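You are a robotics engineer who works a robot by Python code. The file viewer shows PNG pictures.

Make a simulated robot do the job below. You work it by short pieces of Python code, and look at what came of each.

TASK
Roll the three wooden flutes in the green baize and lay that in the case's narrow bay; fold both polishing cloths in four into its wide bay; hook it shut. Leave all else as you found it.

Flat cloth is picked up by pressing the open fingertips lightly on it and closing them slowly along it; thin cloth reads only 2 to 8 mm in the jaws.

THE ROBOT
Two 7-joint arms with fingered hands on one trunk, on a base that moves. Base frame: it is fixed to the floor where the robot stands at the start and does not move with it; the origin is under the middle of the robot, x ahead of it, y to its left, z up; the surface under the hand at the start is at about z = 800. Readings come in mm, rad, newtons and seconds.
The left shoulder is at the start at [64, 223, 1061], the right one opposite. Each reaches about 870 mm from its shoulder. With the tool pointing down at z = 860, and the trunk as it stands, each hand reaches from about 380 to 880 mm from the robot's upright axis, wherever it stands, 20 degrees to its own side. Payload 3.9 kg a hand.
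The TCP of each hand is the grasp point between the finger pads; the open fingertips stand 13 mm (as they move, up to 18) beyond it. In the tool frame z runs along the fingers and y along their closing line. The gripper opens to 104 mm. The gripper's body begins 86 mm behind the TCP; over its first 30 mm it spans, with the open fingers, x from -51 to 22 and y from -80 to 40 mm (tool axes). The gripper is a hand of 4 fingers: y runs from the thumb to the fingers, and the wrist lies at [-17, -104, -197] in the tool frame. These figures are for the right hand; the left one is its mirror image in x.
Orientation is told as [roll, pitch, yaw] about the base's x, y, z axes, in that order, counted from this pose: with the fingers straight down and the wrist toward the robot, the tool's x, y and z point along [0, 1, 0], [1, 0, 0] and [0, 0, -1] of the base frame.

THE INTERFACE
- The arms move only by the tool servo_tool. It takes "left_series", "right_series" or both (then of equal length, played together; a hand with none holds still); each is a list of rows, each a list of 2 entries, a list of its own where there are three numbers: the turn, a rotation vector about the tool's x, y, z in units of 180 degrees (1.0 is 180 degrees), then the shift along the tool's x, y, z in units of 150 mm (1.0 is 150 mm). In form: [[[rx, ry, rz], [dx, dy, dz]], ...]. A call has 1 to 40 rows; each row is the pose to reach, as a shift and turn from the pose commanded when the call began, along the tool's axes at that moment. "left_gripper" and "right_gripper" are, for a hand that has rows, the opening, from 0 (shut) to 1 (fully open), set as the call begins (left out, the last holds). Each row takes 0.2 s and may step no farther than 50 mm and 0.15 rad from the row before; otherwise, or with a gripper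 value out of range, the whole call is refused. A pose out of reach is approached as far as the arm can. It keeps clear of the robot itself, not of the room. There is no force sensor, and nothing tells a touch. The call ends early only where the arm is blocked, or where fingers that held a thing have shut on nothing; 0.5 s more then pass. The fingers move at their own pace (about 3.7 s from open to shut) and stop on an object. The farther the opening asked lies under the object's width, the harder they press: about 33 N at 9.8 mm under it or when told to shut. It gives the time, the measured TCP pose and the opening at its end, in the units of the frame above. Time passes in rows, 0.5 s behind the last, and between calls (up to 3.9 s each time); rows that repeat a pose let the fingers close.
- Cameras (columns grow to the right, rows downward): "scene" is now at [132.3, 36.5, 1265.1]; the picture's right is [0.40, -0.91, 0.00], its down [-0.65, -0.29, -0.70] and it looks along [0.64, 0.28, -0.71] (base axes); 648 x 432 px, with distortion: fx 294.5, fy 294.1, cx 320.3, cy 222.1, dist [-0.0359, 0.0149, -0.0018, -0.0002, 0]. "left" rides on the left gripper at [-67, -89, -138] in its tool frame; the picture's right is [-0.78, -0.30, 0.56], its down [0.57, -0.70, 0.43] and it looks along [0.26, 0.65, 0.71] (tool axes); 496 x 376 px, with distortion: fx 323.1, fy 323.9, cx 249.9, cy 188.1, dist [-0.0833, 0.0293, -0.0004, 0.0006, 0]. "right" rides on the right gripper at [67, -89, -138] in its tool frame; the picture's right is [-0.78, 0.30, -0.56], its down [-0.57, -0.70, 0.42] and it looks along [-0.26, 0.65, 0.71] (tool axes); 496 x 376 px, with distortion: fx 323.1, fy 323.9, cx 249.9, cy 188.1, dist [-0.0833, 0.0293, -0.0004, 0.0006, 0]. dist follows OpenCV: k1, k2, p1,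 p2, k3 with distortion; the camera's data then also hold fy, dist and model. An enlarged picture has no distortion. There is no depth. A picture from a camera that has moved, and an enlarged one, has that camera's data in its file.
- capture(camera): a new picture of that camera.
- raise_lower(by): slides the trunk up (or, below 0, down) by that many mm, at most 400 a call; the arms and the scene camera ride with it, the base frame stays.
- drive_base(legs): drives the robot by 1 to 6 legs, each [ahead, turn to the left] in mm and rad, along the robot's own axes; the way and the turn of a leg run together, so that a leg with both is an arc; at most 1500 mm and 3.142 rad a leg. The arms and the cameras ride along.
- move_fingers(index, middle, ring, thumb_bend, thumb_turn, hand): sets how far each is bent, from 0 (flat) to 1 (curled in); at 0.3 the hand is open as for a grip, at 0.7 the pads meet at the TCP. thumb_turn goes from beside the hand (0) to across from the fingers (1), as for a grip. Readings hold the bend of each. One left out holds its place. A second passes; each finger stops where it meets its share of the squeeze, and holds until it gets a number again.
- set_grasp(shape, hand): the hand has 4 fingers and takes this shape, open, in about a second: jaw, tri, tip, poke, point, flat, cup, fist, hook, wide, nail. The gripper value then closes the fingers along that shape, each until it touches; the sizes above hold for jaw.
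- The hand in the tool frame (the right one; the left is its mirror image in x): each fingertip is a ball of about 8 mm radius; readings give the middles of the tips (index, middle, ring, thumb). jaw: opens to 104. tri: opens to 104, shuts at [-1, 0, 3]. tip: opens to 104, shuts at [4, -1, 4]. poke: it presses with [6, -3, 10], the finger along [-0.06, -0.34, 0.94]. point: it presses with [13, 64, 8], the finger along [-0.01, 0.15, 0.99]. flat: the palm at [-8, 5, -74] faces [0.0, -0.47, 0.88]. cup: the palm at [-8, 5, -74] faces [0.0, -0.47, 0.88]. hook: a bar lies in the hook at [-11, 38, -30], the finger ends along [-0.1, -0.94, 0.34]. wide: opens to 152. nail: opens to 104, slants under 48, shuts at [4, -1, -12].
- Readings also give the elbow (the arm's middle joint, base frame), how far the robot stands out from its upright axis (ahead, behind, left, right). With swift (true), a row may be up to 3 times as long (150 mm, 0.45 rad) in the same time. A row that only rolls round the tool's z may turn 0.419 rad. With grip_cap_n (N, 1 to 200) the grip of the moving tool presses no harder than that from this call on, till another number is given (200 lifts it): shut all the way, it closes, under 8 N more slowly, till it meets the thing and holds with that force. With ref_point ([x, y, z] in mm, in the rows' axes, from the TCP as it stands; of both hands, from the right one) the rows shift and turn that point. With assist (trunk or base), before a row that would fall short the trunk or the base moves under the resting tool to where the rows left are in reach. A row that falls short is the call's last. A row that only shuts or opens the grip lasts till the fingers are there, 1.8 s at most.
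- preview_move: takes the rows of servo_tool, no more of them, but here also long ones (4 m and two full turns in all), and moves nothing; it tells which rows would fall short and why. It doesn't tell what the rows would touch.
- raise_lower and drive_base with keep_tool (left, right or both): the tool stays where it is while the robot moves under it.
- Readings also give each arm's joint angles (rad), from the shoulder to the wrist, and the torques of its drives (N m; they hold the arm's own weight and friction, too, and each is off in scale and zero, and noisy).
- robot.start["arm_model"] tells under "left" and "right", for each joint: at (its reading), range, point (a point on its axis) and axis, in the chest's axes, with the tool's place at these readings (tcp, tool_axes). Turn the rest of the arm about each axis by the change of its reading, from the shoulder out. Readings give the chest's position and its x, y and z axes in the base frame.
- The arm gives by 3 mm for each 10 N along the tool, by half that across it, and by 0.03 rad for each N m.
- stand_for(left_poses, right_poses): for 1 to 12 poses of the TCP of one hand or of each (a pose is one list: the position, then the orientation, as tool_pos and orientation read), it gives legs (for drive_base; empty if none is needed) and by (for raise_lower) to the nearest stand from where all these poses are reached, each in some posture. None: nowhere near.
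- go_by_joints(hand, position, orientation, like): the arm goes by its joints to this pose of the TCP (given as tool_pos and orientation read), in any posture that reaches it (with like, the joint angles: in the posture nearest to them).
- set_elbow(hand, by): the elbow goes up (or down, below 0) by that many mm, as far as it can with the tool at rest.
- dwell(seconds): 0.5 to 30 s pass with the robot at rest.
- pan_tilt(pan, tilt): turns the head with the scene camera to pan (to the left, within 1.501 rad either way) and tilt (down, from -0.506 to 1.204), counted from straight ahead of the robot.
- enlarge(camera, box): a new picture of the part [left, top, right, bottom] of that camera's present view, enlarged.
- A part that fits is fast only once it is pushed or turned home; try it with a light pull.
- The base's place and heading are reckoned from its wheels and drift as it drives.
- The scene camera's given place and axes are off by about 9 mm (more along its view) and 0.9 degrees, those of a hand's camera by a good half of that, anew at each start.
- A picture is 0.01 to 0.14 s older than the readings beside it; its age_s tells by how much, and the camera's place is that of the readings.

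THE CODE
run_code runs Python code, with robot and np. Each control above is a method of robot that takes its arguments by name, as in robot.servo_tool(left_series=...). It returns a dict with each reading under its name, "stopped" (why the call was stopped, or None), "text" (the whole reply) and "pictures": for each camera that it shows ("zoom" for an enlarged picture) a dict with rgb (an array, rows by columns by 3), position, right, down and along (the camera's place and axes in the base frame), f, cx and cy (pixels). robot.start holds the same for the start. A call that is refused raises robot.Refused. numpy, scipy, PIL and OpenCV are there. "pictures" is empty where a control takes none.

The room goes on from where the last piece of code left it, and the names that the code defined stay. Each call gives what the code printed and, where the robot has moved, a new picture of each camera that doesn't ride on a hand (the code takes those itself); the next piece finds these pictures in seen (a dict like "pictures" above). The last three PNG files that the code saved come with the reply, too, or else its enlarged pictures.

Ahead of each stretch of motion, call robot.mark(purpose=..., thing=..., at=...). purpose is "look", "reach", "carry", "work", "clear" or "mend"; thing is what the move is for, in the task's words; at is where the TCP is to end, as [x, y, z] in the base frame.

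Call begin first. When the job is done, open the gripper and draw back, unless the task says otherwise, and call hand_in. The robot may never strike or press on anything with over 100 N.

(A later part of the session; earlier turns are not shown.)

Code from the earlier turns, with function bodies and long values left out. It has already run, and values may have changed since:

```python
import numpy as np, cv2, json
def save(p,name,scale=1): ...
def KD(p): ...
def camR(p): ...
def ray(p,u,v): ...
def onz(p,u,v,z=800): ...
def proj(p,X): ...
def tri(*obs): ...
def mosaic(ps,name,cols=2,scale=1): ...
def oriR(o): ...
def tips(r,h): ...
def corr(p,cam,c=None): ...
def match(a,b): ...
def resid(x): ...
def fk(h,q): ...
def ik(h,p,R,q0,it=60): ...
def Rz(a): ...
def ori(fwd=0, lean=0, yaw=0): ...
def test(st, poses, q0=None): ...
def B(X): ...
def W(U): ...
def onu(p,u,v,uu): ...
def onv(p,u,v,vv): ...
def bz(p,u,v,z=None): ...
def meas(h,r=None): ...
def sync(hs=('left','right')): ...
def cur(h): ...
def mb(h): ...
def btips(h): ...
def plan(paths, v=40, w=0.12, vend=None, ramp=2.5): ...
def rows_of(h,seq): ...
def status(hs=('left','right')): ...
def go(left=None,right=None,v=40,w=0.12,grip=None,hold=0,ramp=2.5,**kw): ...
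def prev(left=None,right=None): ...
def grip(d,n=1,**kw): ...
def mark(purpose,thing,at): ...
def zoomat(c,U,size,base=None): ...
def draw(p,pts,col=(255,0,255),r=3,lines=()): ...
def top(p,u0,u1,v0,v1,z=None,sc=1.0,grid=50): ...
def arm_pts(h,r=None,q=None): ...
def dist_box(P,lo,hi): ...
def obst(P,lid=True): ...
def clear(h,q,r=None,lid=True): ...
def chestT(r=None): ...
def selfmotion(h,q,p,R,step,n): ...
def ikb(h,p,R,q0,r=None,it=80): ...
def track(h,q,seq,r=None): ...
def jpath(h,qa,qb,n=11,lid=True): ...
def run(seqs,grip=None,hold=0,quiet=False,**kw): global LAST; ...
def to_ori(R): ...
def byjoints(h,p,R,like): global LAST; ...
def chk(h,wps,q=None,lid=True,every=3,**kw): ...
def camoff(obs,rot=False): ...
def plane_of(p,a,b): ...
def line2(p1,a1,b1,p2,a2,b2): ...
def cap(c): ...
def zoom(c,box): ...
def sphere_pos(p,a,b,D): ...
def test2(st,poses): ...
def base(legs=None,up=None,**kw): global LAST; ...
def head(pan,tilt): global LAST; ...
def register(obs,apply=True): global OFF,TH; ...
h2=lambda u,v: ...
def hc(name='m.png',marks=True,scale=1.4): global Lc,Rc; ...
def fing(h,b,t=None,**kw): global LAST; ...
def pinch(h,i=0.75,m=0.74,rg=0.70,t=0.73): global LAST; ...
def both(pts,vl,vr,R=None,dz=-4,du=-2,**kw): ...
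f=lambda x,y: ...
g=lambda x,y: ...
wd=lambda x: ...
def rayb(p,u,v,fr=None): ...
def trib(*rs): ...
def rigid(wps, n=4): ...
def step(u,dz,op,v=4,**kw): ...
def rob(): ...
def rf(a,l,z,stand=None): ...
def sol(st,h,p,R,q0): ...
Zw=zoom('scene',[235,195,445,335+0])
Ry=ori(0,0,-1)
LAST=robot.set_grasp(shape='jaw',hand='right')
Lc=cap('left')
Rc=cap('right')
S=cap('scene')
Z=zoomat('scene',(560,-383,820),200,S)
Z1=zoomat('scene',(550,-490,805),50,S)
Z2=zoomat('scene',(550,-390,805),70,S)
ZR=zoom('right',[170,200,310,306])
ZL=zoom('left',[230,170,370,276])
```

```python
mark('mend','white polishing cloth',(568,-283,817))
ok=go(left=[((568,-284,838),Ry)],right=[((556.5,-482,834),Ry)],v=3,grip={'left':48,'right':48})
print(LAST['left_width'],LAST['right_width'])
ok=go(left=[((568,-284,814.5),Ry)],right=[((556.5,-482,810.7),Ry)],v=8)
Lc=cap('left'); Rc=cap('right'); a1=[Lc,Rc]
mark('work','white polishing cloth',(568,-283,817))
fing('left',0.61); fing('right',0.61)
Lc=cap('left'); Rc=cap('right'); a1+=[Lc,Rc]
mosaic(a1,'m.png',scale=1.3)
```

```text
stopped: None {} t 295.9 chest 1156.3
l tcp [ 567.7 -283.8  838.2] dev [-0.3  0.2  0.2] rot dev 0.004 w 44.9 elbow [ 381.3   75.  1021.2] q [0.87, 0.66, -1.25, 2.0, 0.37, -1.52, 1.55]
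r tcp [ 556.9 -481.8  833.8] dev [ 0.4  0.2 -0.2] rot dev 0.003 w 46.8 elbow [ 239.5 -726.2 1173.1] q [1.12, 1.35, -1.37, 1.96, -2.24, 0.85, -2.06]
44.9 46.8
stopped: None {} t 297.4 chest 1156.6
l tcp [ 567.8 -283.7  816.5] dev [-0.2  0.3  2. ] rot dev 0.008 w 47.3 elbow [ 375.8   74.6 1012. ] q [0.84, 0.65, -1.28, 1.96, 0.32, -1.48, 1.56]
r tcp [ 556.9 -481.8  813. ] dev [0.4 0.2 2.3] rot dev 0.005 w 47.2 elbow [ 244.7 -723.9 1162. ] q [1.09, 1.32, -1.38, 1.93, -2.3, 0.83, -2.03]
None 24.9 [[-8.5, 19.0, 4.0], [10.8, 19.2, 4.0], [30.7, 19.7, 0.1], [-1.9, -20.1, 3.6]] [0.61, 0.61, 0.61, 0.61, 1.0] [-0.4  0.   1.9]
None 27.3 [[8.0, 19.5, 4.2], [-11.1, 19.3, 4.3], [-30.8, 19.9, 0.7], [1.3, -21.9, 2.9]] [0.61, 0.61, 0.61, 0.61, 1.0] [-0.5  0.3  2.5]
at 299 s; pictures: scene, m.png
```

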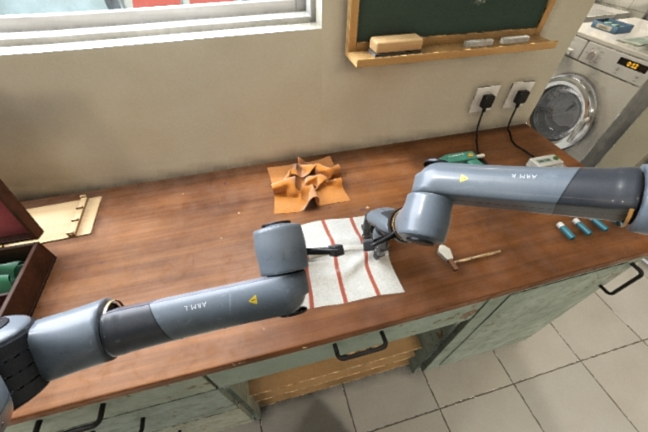

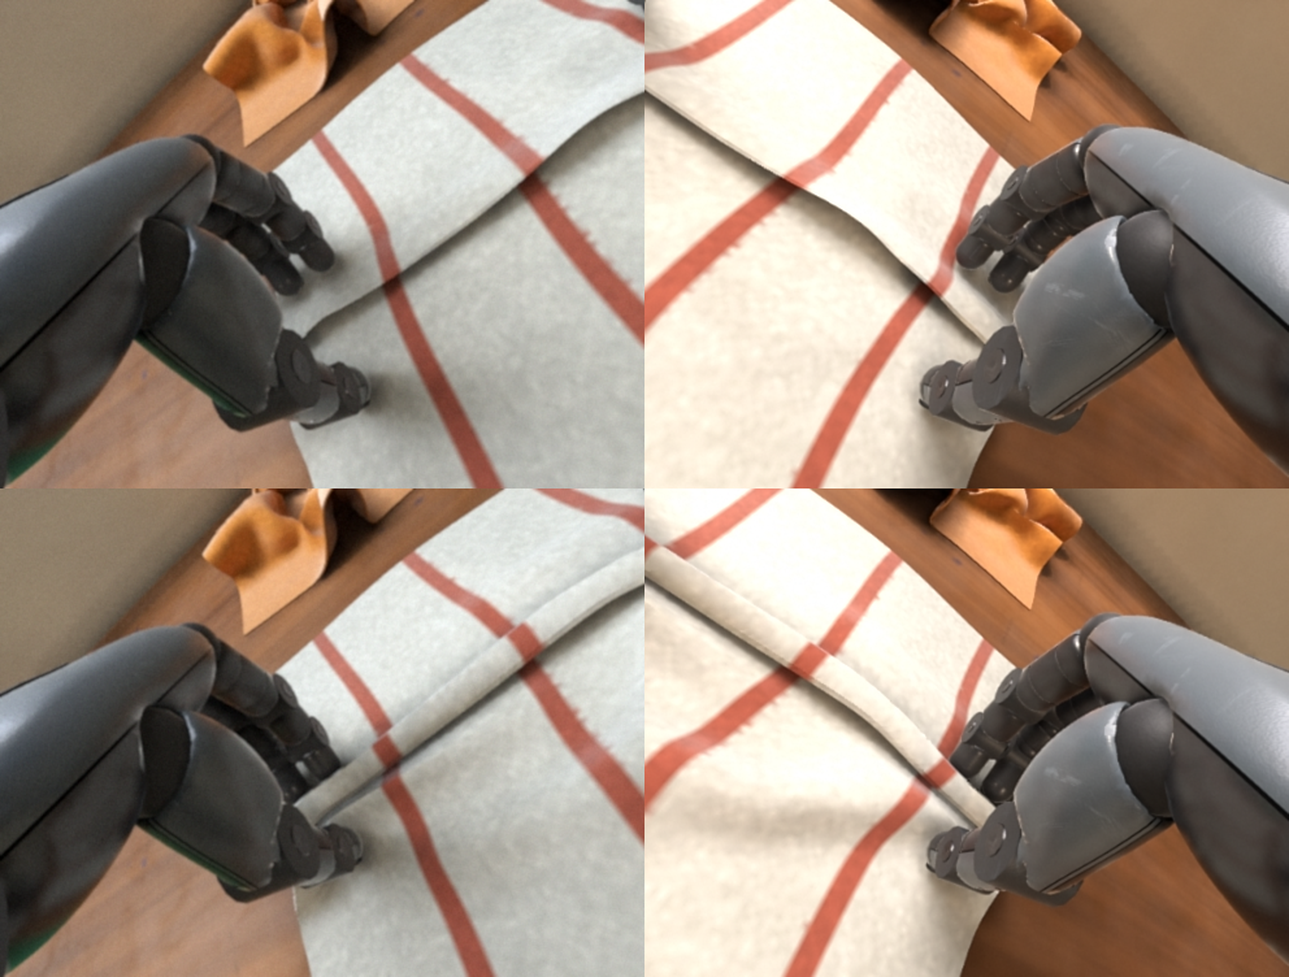

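```python
pinch('left'); pinch('right')
Lc=cap('left'); Rc=cap('right'); a1=[Lc,Rc]
go(left=[((568,-283,850),Ry)],right=[((558,-483,846),Ry)],v=10)
S=cap('scene'); Z=zoomat('scene',(560,-383,820),200,S); save(Z,'z.png',1.5)
Lc=cap('left'); Rc=cap('right'); a1+=[Lc,Rc]
mosaic(a1,'m.png',scale=1.3)
```

```text
None 2.0 [[-7.0, 6.7, 0.9], [10.9, 1.2, -2.1], [30.5, 8.3, -0.1], [-4.3, -9.8, 3.1]] [0.72, 0.73, 0.7, 0.68, 1.0] [-0.5  0.2  1.9]
None 2.1 [[6.5, 6.7, 1.5], [-11.0, 2.0, -2.3], [-29.7, 7.5, 1.7], [4.0, -9.6, 2.7]] [0.72, 0.73, 0.7, 0.7, 1.0] [1.  0.6 3. ]
stopped: None {} t 303.0 chest 1156.9
l tcp [ 568.3 -283.   850.3] dev [0.3 0.  0.3] rot dev 0.006 w 1.7 elbow [ 382.9   76.4 1025.1] q [0.88, 0.67, -1.23, 2.02, 0.39, -1.55, 1.55]
r tcp [ 558.1 -482.   846.2] dev [0.1 1.  0.2] rot dev 0.002 w 2.0 elbow [ 236.9 -727.3 1178. ] q [1.13, 1.37, -1.35, 1.96, -2.21, 0.86, -2.08]
at 303 s; pictures: scene, z.png, m.png
```

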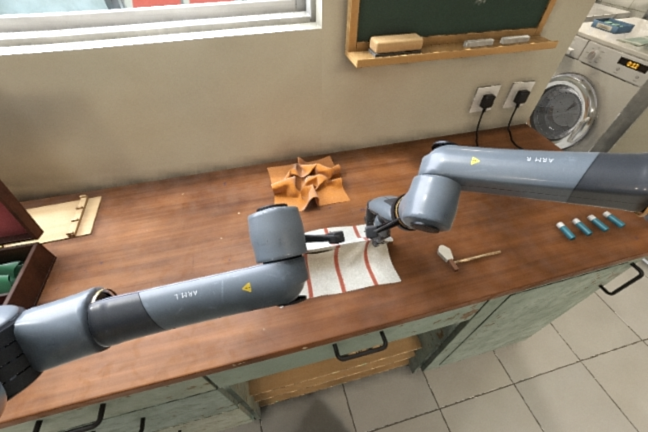

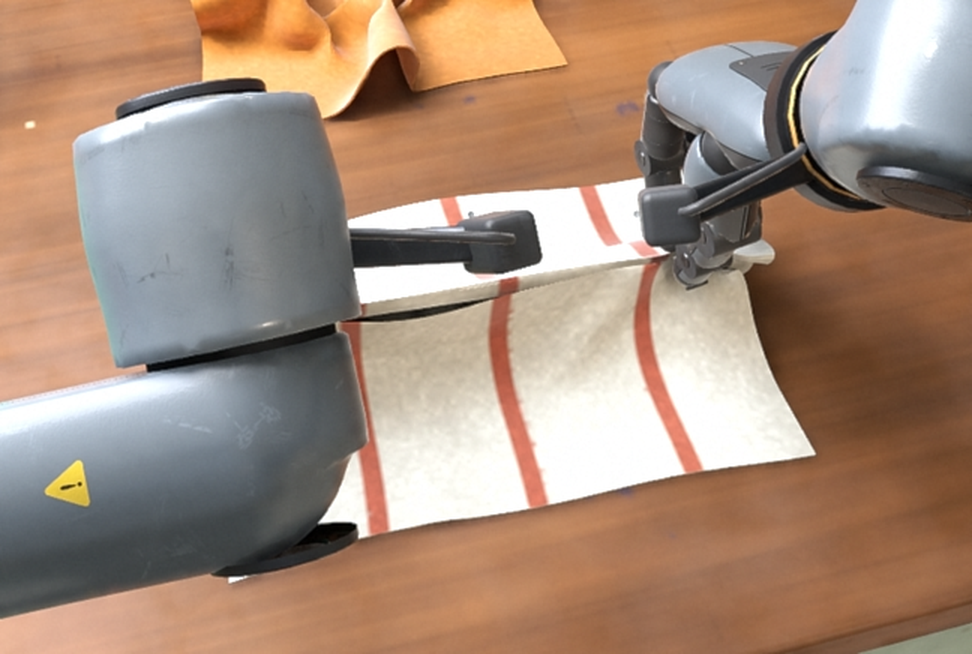

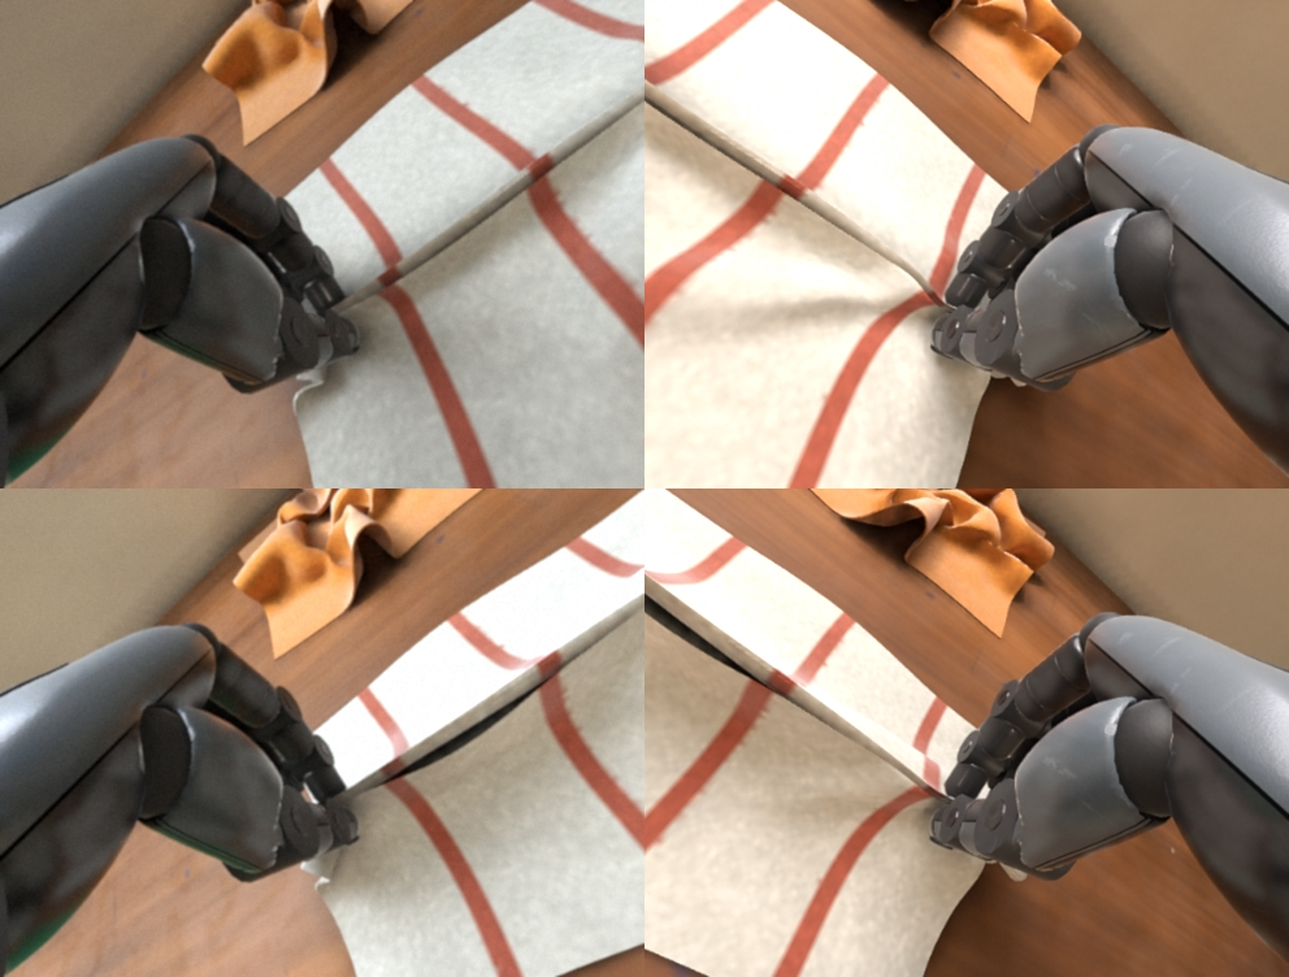

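```python
print('far stripes',[bz(Z,x/1.5,y/1.5,798).round(1).tolist() for x,y in [(449,197),(588,187)]], bz(Lc,366/1.3,(691-489)/1.3,804).round(1),bz(Lc,453/1.3,(613-489)/1.3,804).round(1))
print('near stripes',[bz(Z,x/1.5,y/1.5,798).round(1).tolist() for x,y in [(230,582),(380,532),(539,506),(694,471),(815,456)]])
Z2=zoomat('scene',(565,-385,845),90,S); Z1=zoomat('scene',(560,-490,845),50,S)
ZL=zoom('left',[220,110,440,277]); ZR=zoom('right',[60,110,280,277]); mosaic([Z2,Z1,ZL,ZR],'z.png')
```

```text
far stripes [[656.4, -391.8, 798.0], [644.7, -463.6, 798.0]] [ 648.  -318.3  804. ] [ 654.8 -384.4  804. ]
near stripes [[475.2, -247.7, 798.0], [481.6, -313.8, 798.0], [476.2, -383.5, 798.0], [475.3, -455.1, 798.0], [468.7, -510.1, 798.0]]
at 303 s; pictures: z.png
```

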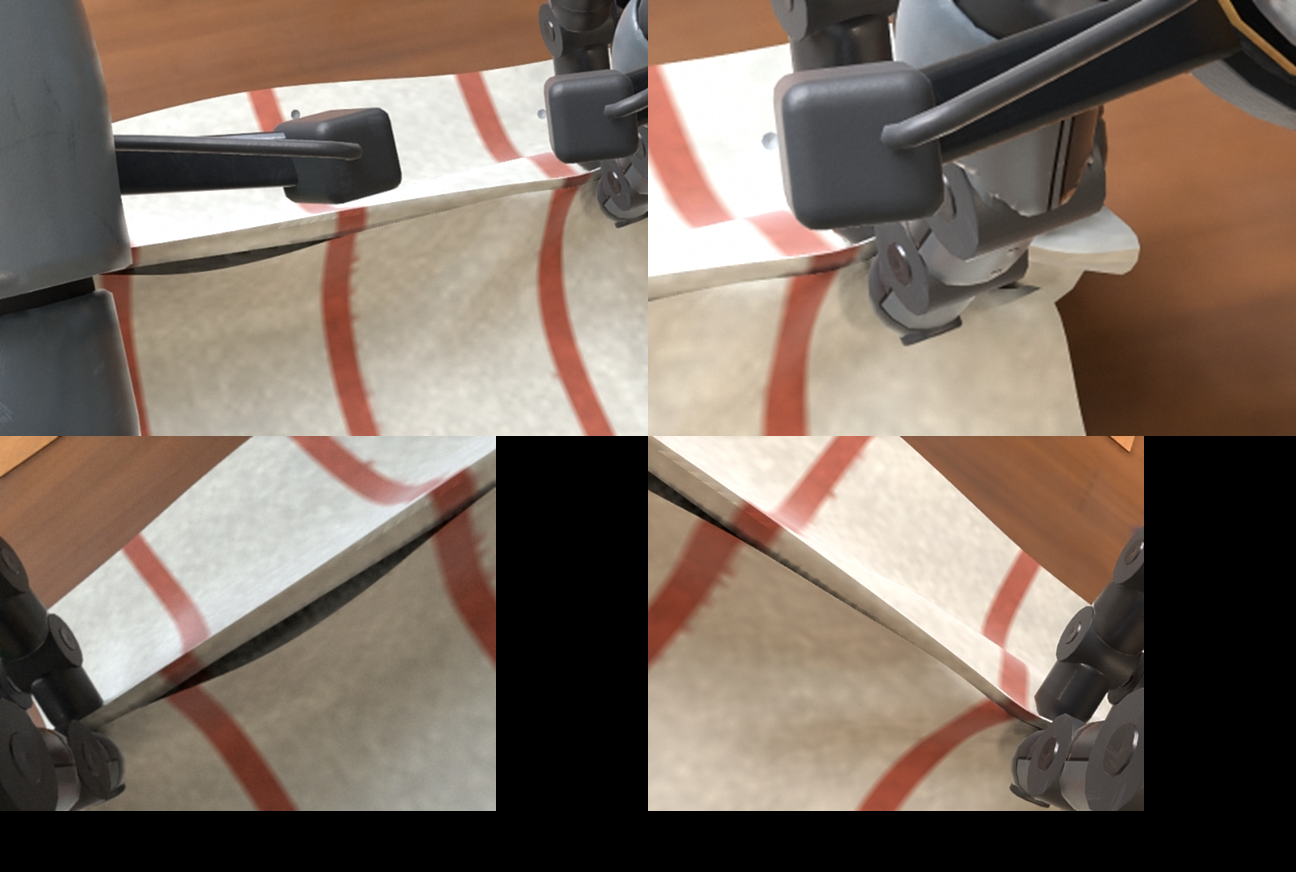

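```python
def two(pts,du=-1,dz=-4,half=100):
    # pts: (u, v centre, z, pitch)
    return [((u,v+half,z),ori(p)) for u,v,z,p in pts],[((u+du,v-half,z+dz),ori(p)) for u,v,z,p in pts]
Lw,Rw=two([(562,-383,900,-4),(548,-350,928,-12),(505,-120,930,-20),(495,-60,922,-20)])
Lw[0]=(Lw[0][0]+np.array([3,0,0]),Lw[0][1]); Rw[0]=(Rw[0][0]+np.array([-4,0,0]),Rw[0][1])
L2,R2=two([(515,-55,903,-20),(545,-55,878,-20),(578,-55,853,-22),(612,-55,830,-25),(626,-55,824,-25)])
chk('left',Lw+L2,every=4); chk('right',Rw+R2,every=4); prev(Lw+L2,Rw+R2)
```

```text
0 [ 567.7 -283.   865.6] [0.9, 0.67, -1.2, 2.04, 0.43, -1.58, 1.54] mg 0.42 el [ 386.7   74.1 1030.4] {'case': 206, 'bench': 177, 'wall': 417, 'lid': 364}
4 [ 532.4 -188.7  929.2] [0.81, 0.93, -0.85, 2.27, 0.9, -1.73, 1.37] mg 0.25 el [ 358.8  143.8 1058.2] {'case': 196, 'bench': 217, 'wall': 409, 'lid': 372}
8 [507.5 -34.6 930. ] [0.38, 1.43, -0.43, 2.41, 1.18, -1.48, 1.11] mg 0.10 el [ 243.   244.8 1123.2] {'case': 274, 'bench': 256, 'wall': 422, 'lid': 338}
12 [554.4  45.  870.6] [0.29, 1.46, -0.49, 2.16, 1.15, -1.26, 0.87] mg 0.35 el [ 228.3  249.9 1124.2] {'case': 215, 'bench': 197, 'wall': 375, 'lid': 242}
15 [626.  45. 824.] [0.55, 1.16, -0.68, 1.76, 1.11, -1.35, 0.7] mg 0.66 el [ 293.8  206.1 1068.6] {'case': 185, 'bench': 150, 'wall': 289, 'lid': 179}
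0 [ 557.9 -483.   861.6] [1.16, 1.39, -1.34, 1.97, -2.15, 0.87, -2.13] mg 0.54 el [ 234.3 -728.7 1185.6] {'case': 716, 'bench': 173, 'wall': 413, 'lid': 746}
4 [ 533.3 -387.6  925.2] [1.37, 1.16, -1.31, 1.87, -1.8, 1.24, -2.18] mg 0.64 el [ 299.5 -685.5 1197.9] {'case': 646, 'bench': 250, 'wall': 376, 'lid': 655}
8 [ 506.4 -234.2  926. ] [1.49, 0.7, -1.33, 1.7, -1.81, 1.4, -1.91] mg 0.61 el [ 379.6 -577.4 1186.3] {'case': 506, 'bench': 252, 'wall': 378, 'lid': 523}
12 [ 553.5 -155.   866.5] [1.48, 0.35, -1.39, 1.28, -1.87, 1.31, -1.98] mg 0.70 el [ 400.8 -485.2 1150.6] {'case': 409, 'bench': 192, 'wall': 332, 'lid': 427}
15 [ 625. -155.  820.] [1.43, 0.11, -1.36, 0.71, -1.8, 1.24, -2.34] mg 0.52 el [ 393.7 -423.7 1116.8] {'case': 393, 'bench': 146, 'wall': 254, 'lid': 391}
every row is in reach
left fingertips at the last pose, as now bent (base frame): [[587.0, 265.0, 822.0], [579.0, 281.0, 826.0], [577.0, 300.0, 821.0], [571.0, 262.0, 826.0]]
right fingertips at the last pose, as now bent (base frame): [[652.0, 90.0, 818.0], [655.0, 73.0, 821.0], [667.0, 57.0, 816.0], [638.0, 82.0, 821.0]]
at 303 s; pictures: scene
```

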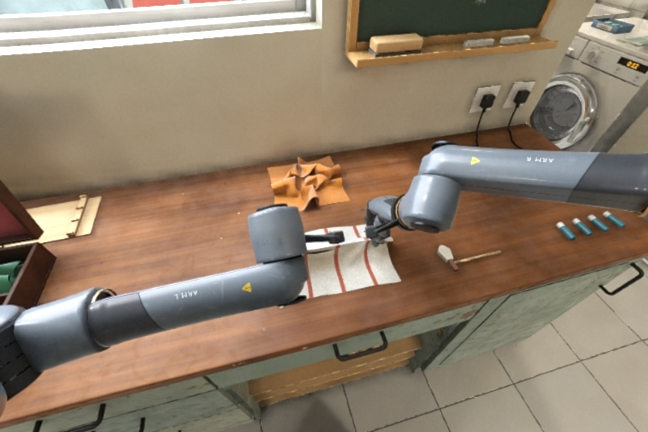

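```python
Lw,Rw=two([(562,-383,900,-4),(552,-350,928,-12),(525,-130,930,-20),(518,-58,928,-20)])
Lw[0]=(Lw[0][0]+np.array([3,0,0]),Lw[0][1]); Rw[0]=(Rw[0][0]+np.array([-4,0,0]),Rw[0][1])
mark('work','white polishing cloth',(518,42,928))
go(left=Lw,right=Rw,v=[20,25,35,25])
S=cap('scene'); Z=zoomat('scene',(520,-58,870),260,S); save(Z,'z.png',1.5); hc()
```

```text
stopped: None {} t 306.6 chest 1157.2
l tcp [517.9  42.2 927.6] dev [-0.1  0.2 -0.4] rot dev 0.003 w 1.5 elbow [ 197.1  259.6 1173.1] q [0.07, 1.64, -0.17, 2.33, 1.31, -1.27, 0.92]
r tcp [ 516.8 -158.   923.9] dev [-0.2 -0.  -0.1] rot dev 0.004 w 2.0 elbow [ 400.  -504.1 1184.1] q [1.56, 0.45, -1.34, 1.47, -1.82, 1.41, -1.88]
at 308 s; pictures: scene, z.png, m.png
```

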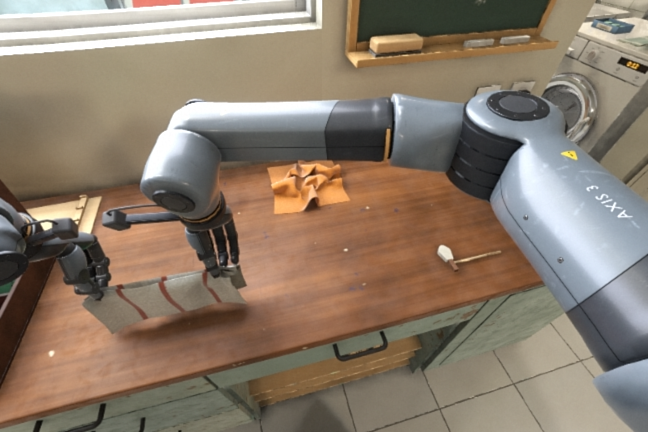

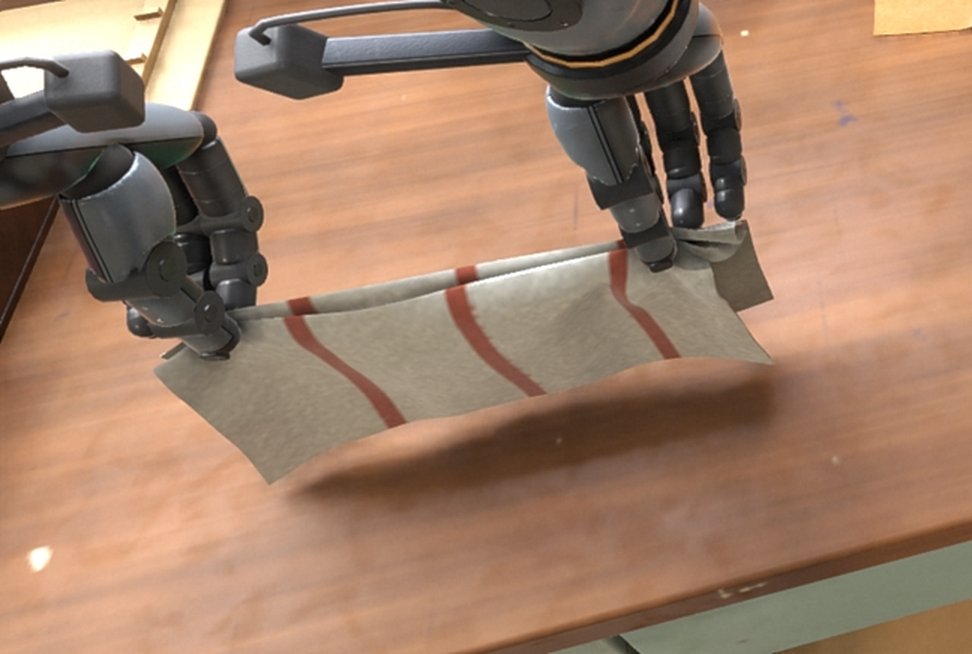

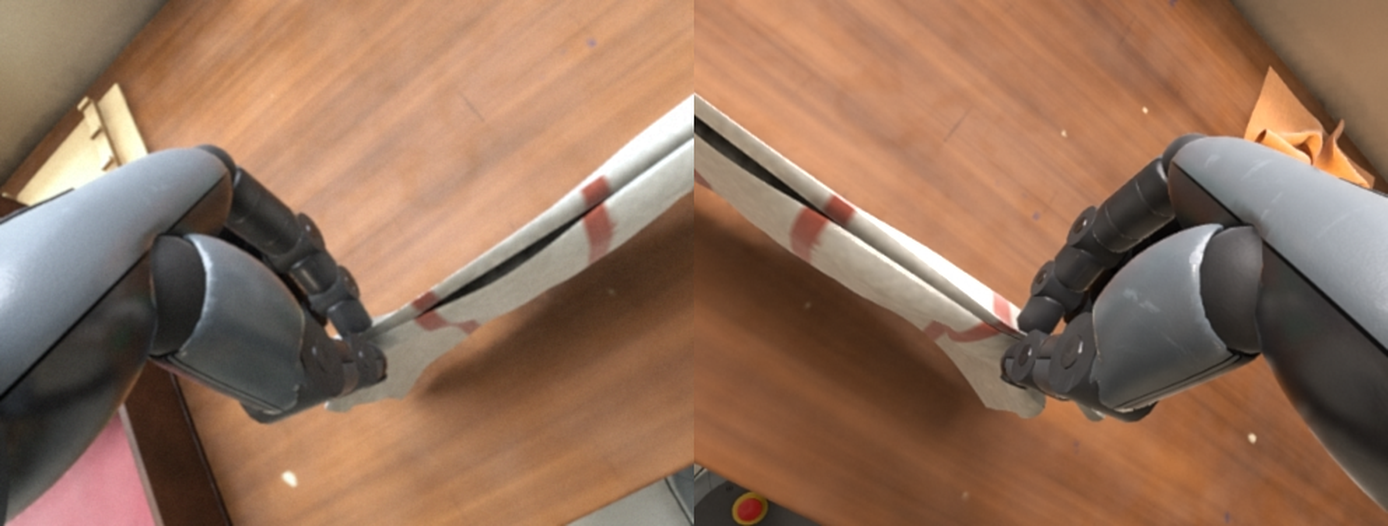

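```python
Z1=zoomat('scene',(520,-185,900),55,S); Z2=zoomat('scene',(515,65,900),55,S)
mosaic([Z2,Z1],'z.png')
print(trib(rayb(Z,272/1.5,484/1.5),rayb(Lc,400/1.4,400/1.4)))
for vv in (-185,-190): print(onv(Z,773/1.5,365/1.5,vv),onv(Z,773/1.5,298/1.5,vv))
for vv in (70,75): print(onv(Z,272/1.5,484/1.5,vv))
```

```text
(array([498.9,  76.6, 797.8]), [1.8, 1.8])
[ 491.7 -185.   814.8] [ 549.4 -185.   787.8]
[ 472.5 -190.   850.3] [ 526.4 -190.   825.1]
[495.1  70.  805.8]
[499.6  75.  797.5]
at 308 s; pictures: z.png
```

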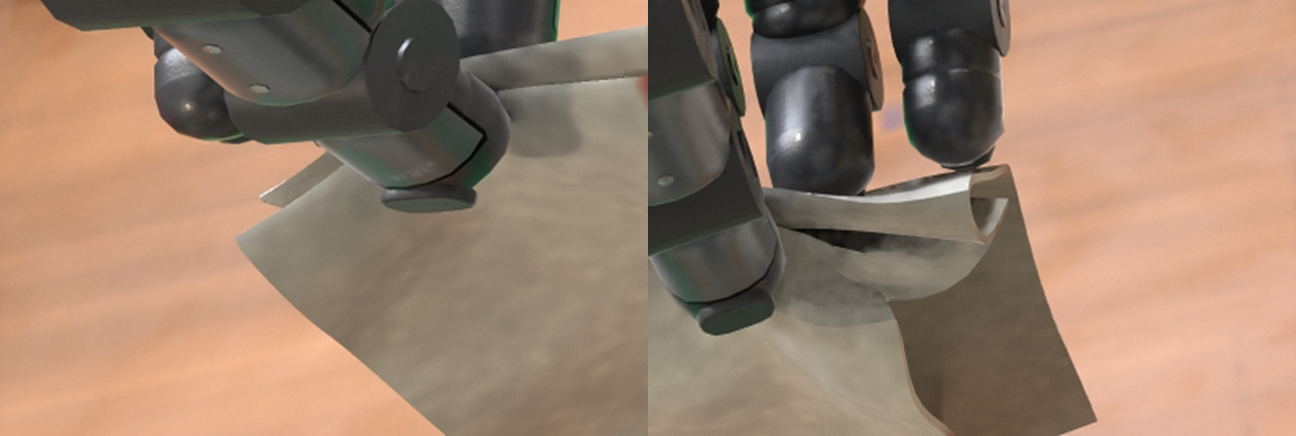

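```python
L2,R2=two([(540,-58,912,-20),(570,-58,885,-20),(600,-58,857,-20),(628,-58,831,-20),(642,-58,823,-20)])
prev(L2,R2)
mark('work','white polishing cloth',(642,42,823))
go(left=L2,right=R2,v=14)
S=cap('scene'); Z=zoomat('scene',(590,-58,810),230,S); save(Z,'z.png',1.5); hc()
```

```text
every row is in reach
left fingertips at the last pose, as now bent (base frame): [[603.0, 268.0, 821.0], [594.0, 283.0, 826.0], [593.0, 303.0, 820.0], [587.0, 265.0, 824.0]]
right fingertips at the last pose, as now bent (base frame): [[667.0, 93.0, 818.0], [671.0, 75.0, 821.0], [683.0, 59.0, 815.0], [653.0, 84.0, 819.0]]
stopped: None {} t 311.0 chest 1157.2
l tcp [641.5  42.9 823.1] dev [-0.5  0.9  0.1] rot dev 0.003 w 1.5 elbow [ 289.4  203.9 1058. ] q [0.52, 1.13, -0.65, 1.76, 1.02, -1.3, 0.71]
r tcp [ 640.5 -157.4  818.9] dev [-0.5  0.6 -0.1] rot dev 0.005 w 2.0 elbow [ 395.3 -427.7 1121.1] q [1.44, 0.13, -1.39, 0.74, -1.85, 1.17, -2.3]
at 311 s; pictures: scene, z.png, m.png
```

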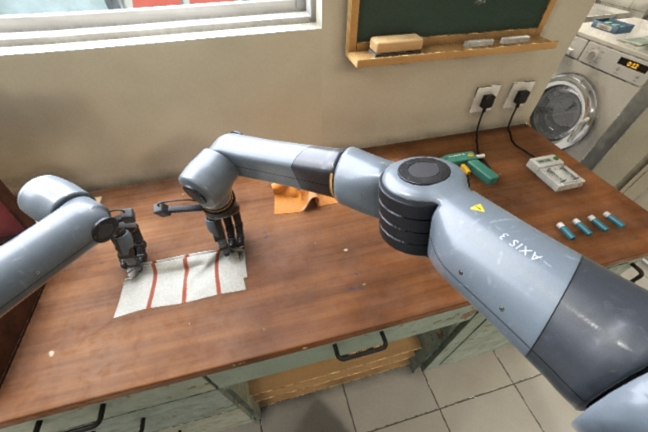

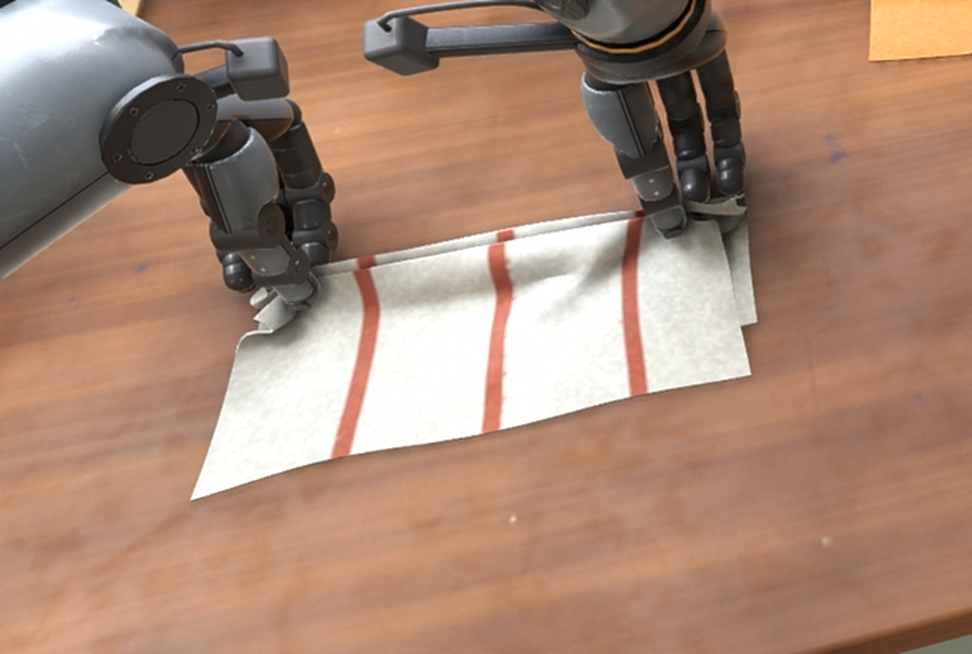

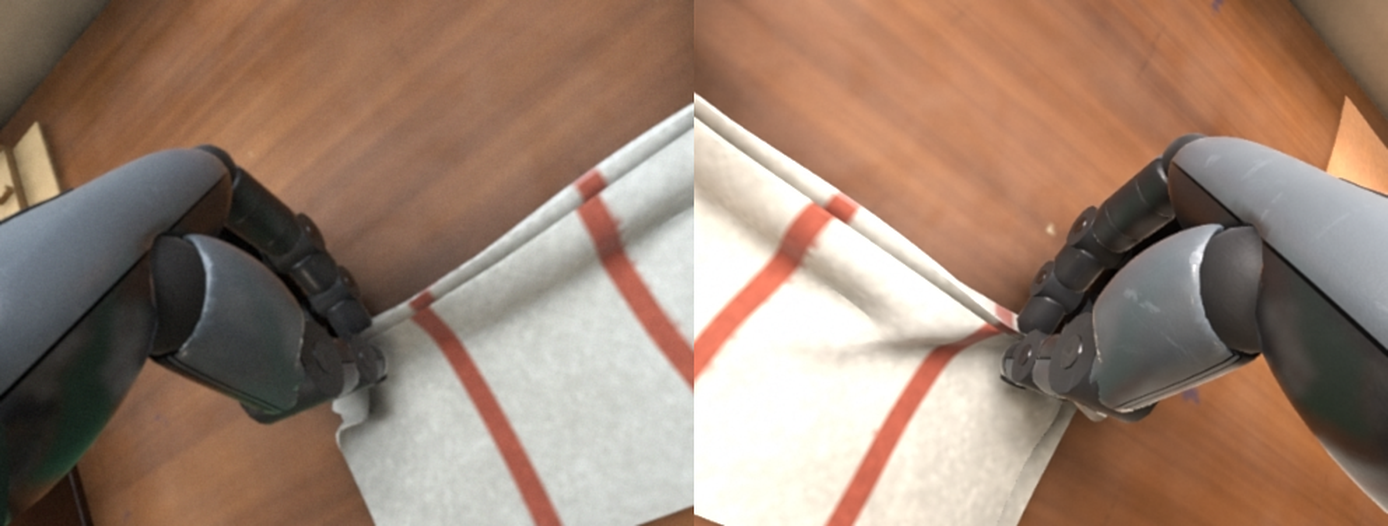

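```python
L2,R2=two([(645,-58,828,-18),(652,-58,845,-12)])
mark('clear','white polishing cloth',(652,42,845))
go(left=L2,right=R2,v=3.5,grip={'left':44,'right':44})
S=cap('scene'); Z=zoomat('scene',(590,-58,810),230,S); save(Z,'z.png',1.5); hc()
Z1=zoomat('scene',(620,-180,805),70,S); Z2=zoomat('scene',(620,60,805),70,S); mosaic([Z2,Z1],'z2.png')
```

```text
stopped: None {} t 313.1 chest 1157.2
l tcp [651.9  42.1 844.6] dev [-0.1  0.1 -0.4] rot dev 0.005 w 44.4 elbow [ 275.6  215.6 1063.8] q [0.46, 1.18, -0.6, 1.85, 0.93, -1.21, 0.77]
r tcp [ 650.8 -156.9  841. ] dev [-0.2  1.1 -0. ] rot dev 0.005 w 44.2 elbow [ 399.7 -446.2 1140. ] q [1.48, 0.22, -1.43, 0.91, -1.93, 1.12, -2.15]
at 313 s; pictures: scene, z.png, m.png, z2.png
```

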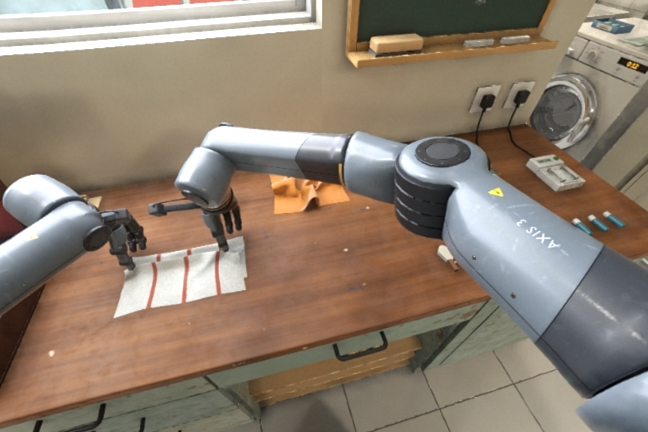

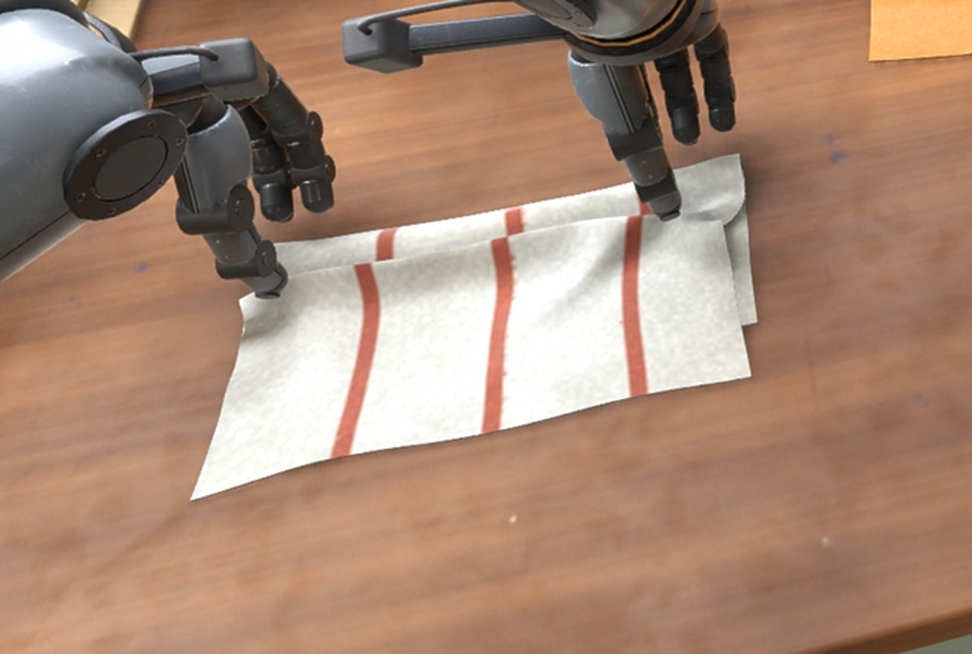

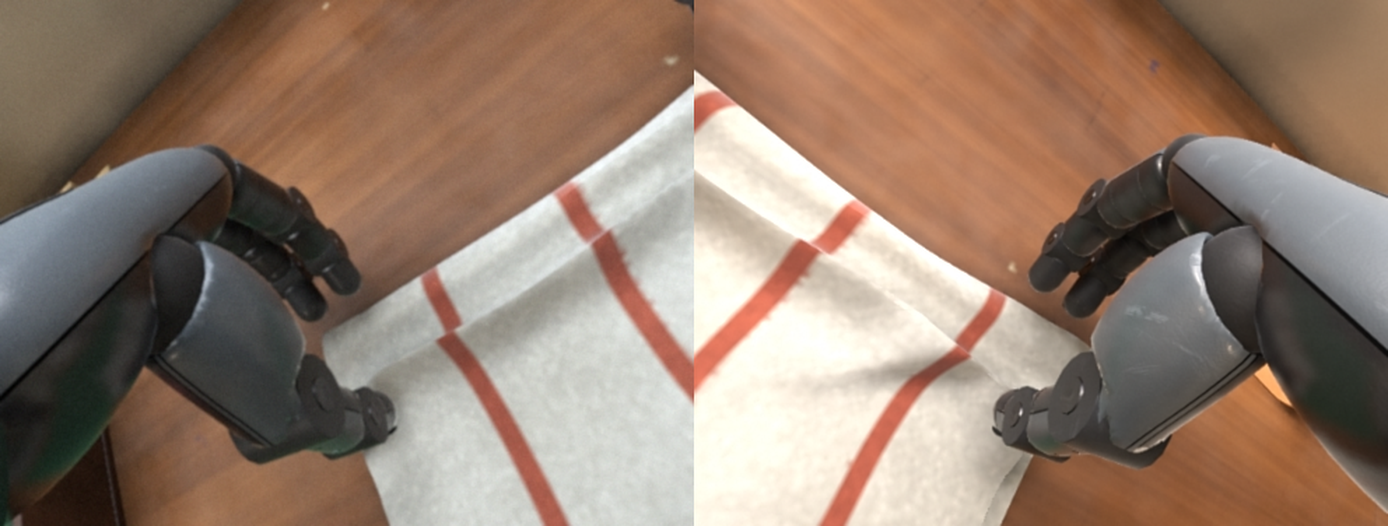

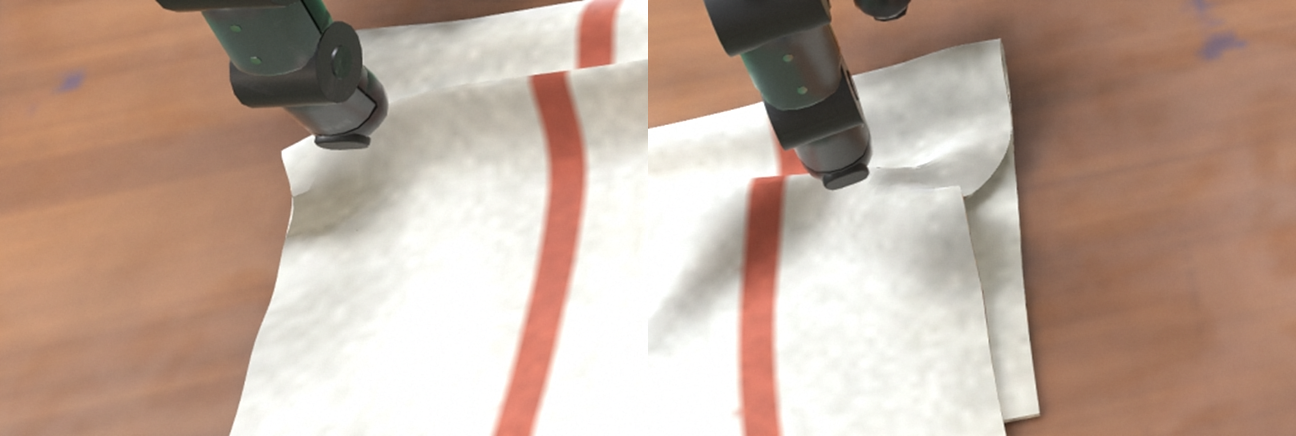

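```python
im=top(Z,490,700,-220,110,z=800,sc=3); save(im,'t.png')
print([bz(Z,x/1.5,y/1.5,z).round(1).tolist() for x,y,z in [(191,499,800),(750,376,800),(757,323,798),(739,154,805),(720,220,805),(240,300,812),(388,229,805),(515,208,805)]])
print(bz(Lc,323/1.4,335/1.4,810))
```

```text
[[533.4, 79.1, 800.0], [532.1, -183.2, 800.0], [563.8, -189.2, 798.0], [675.9, -190.1, 805.0], [630.8, -176.0, 805.0], [636.6, 69.5, 812.0], [671.0, 2.7, 805.0], [668.3, -65.0, 805.0]]
[675.   62.9 810. ]
at 313 s; pictures: t.png
```

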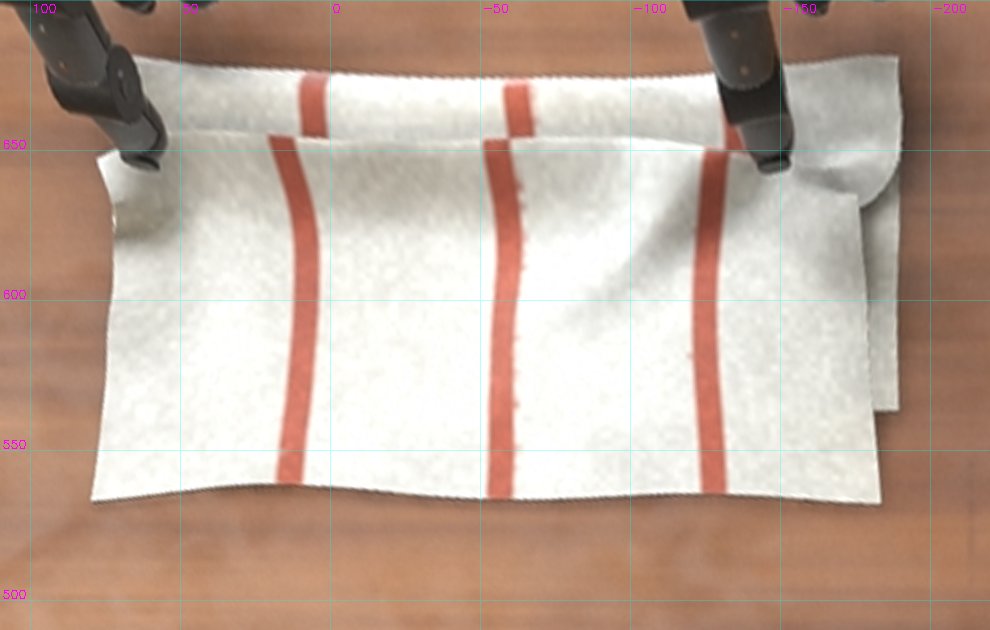

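```python
mark('work','white polishing cloth',(638,36,817))
L2,R2=two([(640,-58,838,-2),(638,-58,826,2)],half=94)
go(left=L2,right=R2,v=4,w=0.05,grip={'left':18,'right':18})
L2,R2=two([(638,-58,816.3,2)],half=94)
go(left=L2,right=R2,v=5)
print(btips('left'),btips('right'),LAST['left_bend'],LAST['right_bend'])
hc()
```

```text
stopped: None {} t 315.2 chest 1156.0
l tcp [637.6  36.9 825.4] dev [-0.4  0.9 -0.6] rot dev 0.005 w 17.6 elbow [ 226.6  232.7 1054. ] q [0.21, 1.23, -0.57, 2.01, 0.56, -0.96, 0.99]
r tcp [ 637.1 -151.5  821.5] dev [ 0.1  0.5 -0.5] rot dev 0.003 w 16.0 elbow [ 401.1 -458.9 1149. ] q [1.52, 0.27, -1.56, 1.19, -2.22, 1.06, -1.74]
stopped: None {} t 316.3 chest 1156.2
l tcp [637.8  36.5 818.8] dev [-0.2  0.5  2.5] rot dev 0.005 w 17.6 elbow [ 227.   230.3 1050. ] q [0.21, 1.22, -0.58, 2.0, 0.55, -0.95, 0.98]
r tcp [ 636.8 -152.1  814.5] dev [-0.2 -0.1  2.2] rot dev 0.002 w 16.4 elbow [ 400.8 -456.6 1145. ] q [1.51, 0.26, -1.57, 1.18, -2.23, 1.05, -1.74]
[[655.7  28.2 815.3]
 [654.8  47.1 815.8]
 [655.2  67.4 818.3]
 [620.6  36.4 815.6]] [[ 653.7 -144.   811.9]
 [ 652.3 -162.7  811.1]
 [ 653.7 -182.5  814.7]
 [ 620.  -152.7  810.6]] [0.63, 0.63, 0.63, 0.64, 1.0] [0.63, 0.63, 0.63, 0.64, 1.0]
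at 316 s; pictures: scene, m.png
```

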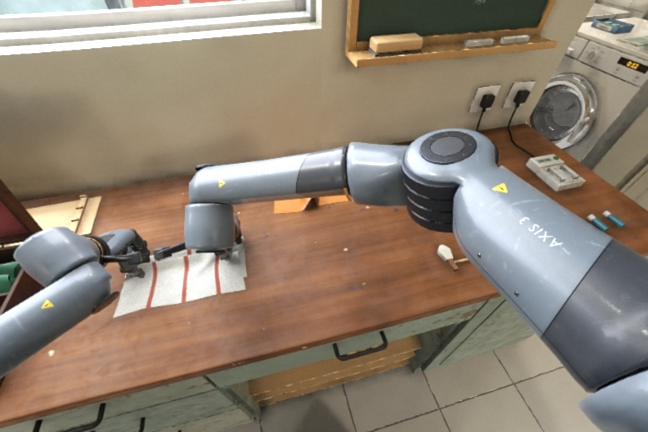

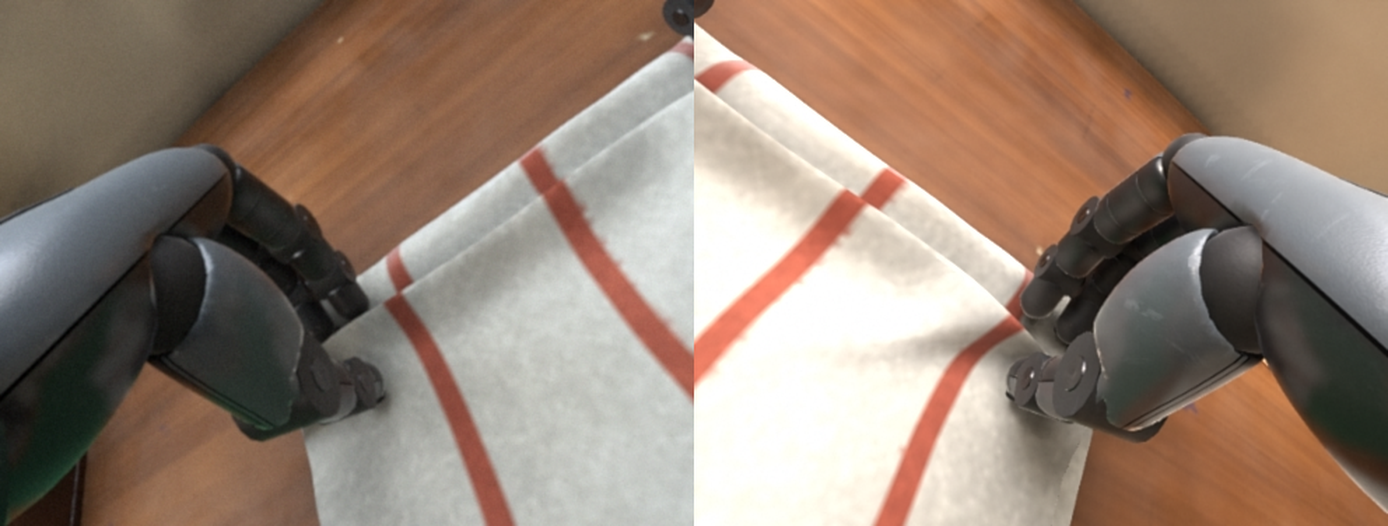

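```python
L2,R2=two([(653,-58,816.8,2),(668,-58,816.8,2)],half=94)
mark('work','white polishing cloth',(668,36,817))
go(left=L2,right=R2,v=3,ramp=1.5,grip={'left':50,'right':50})
S=cap('scene'); Z=zoomat('scene',(600,-58,810),230,S); im=top(Z,490,730,-220,110,z=800,sc=3); save(im,'t.png'); hc()
```

```text
stopped: None {} t 319.0 chest 1156.1
l tcp [667.5  35.1 819.4] dev [-0.5 -0.9  2.6] rot dev 0.007 w 19.5 elbow [ 249.9  217.8 1041. ] q [0.31, 1.15, -0.61, 1.89, 0.59, -0.96, 0.92]
r tcp [ 665.9 -152.3  814.9] dev [-1.1 -0.3  2.1] rot dev 0.002 w 48.9 elbow [ 399.7 -445.4 1137.8] q [1.5, 0.21, -1.55, 1.03, -2.19, 1.0, -1.85]
at 319 s; pictures: scene, t.png, m.png
```

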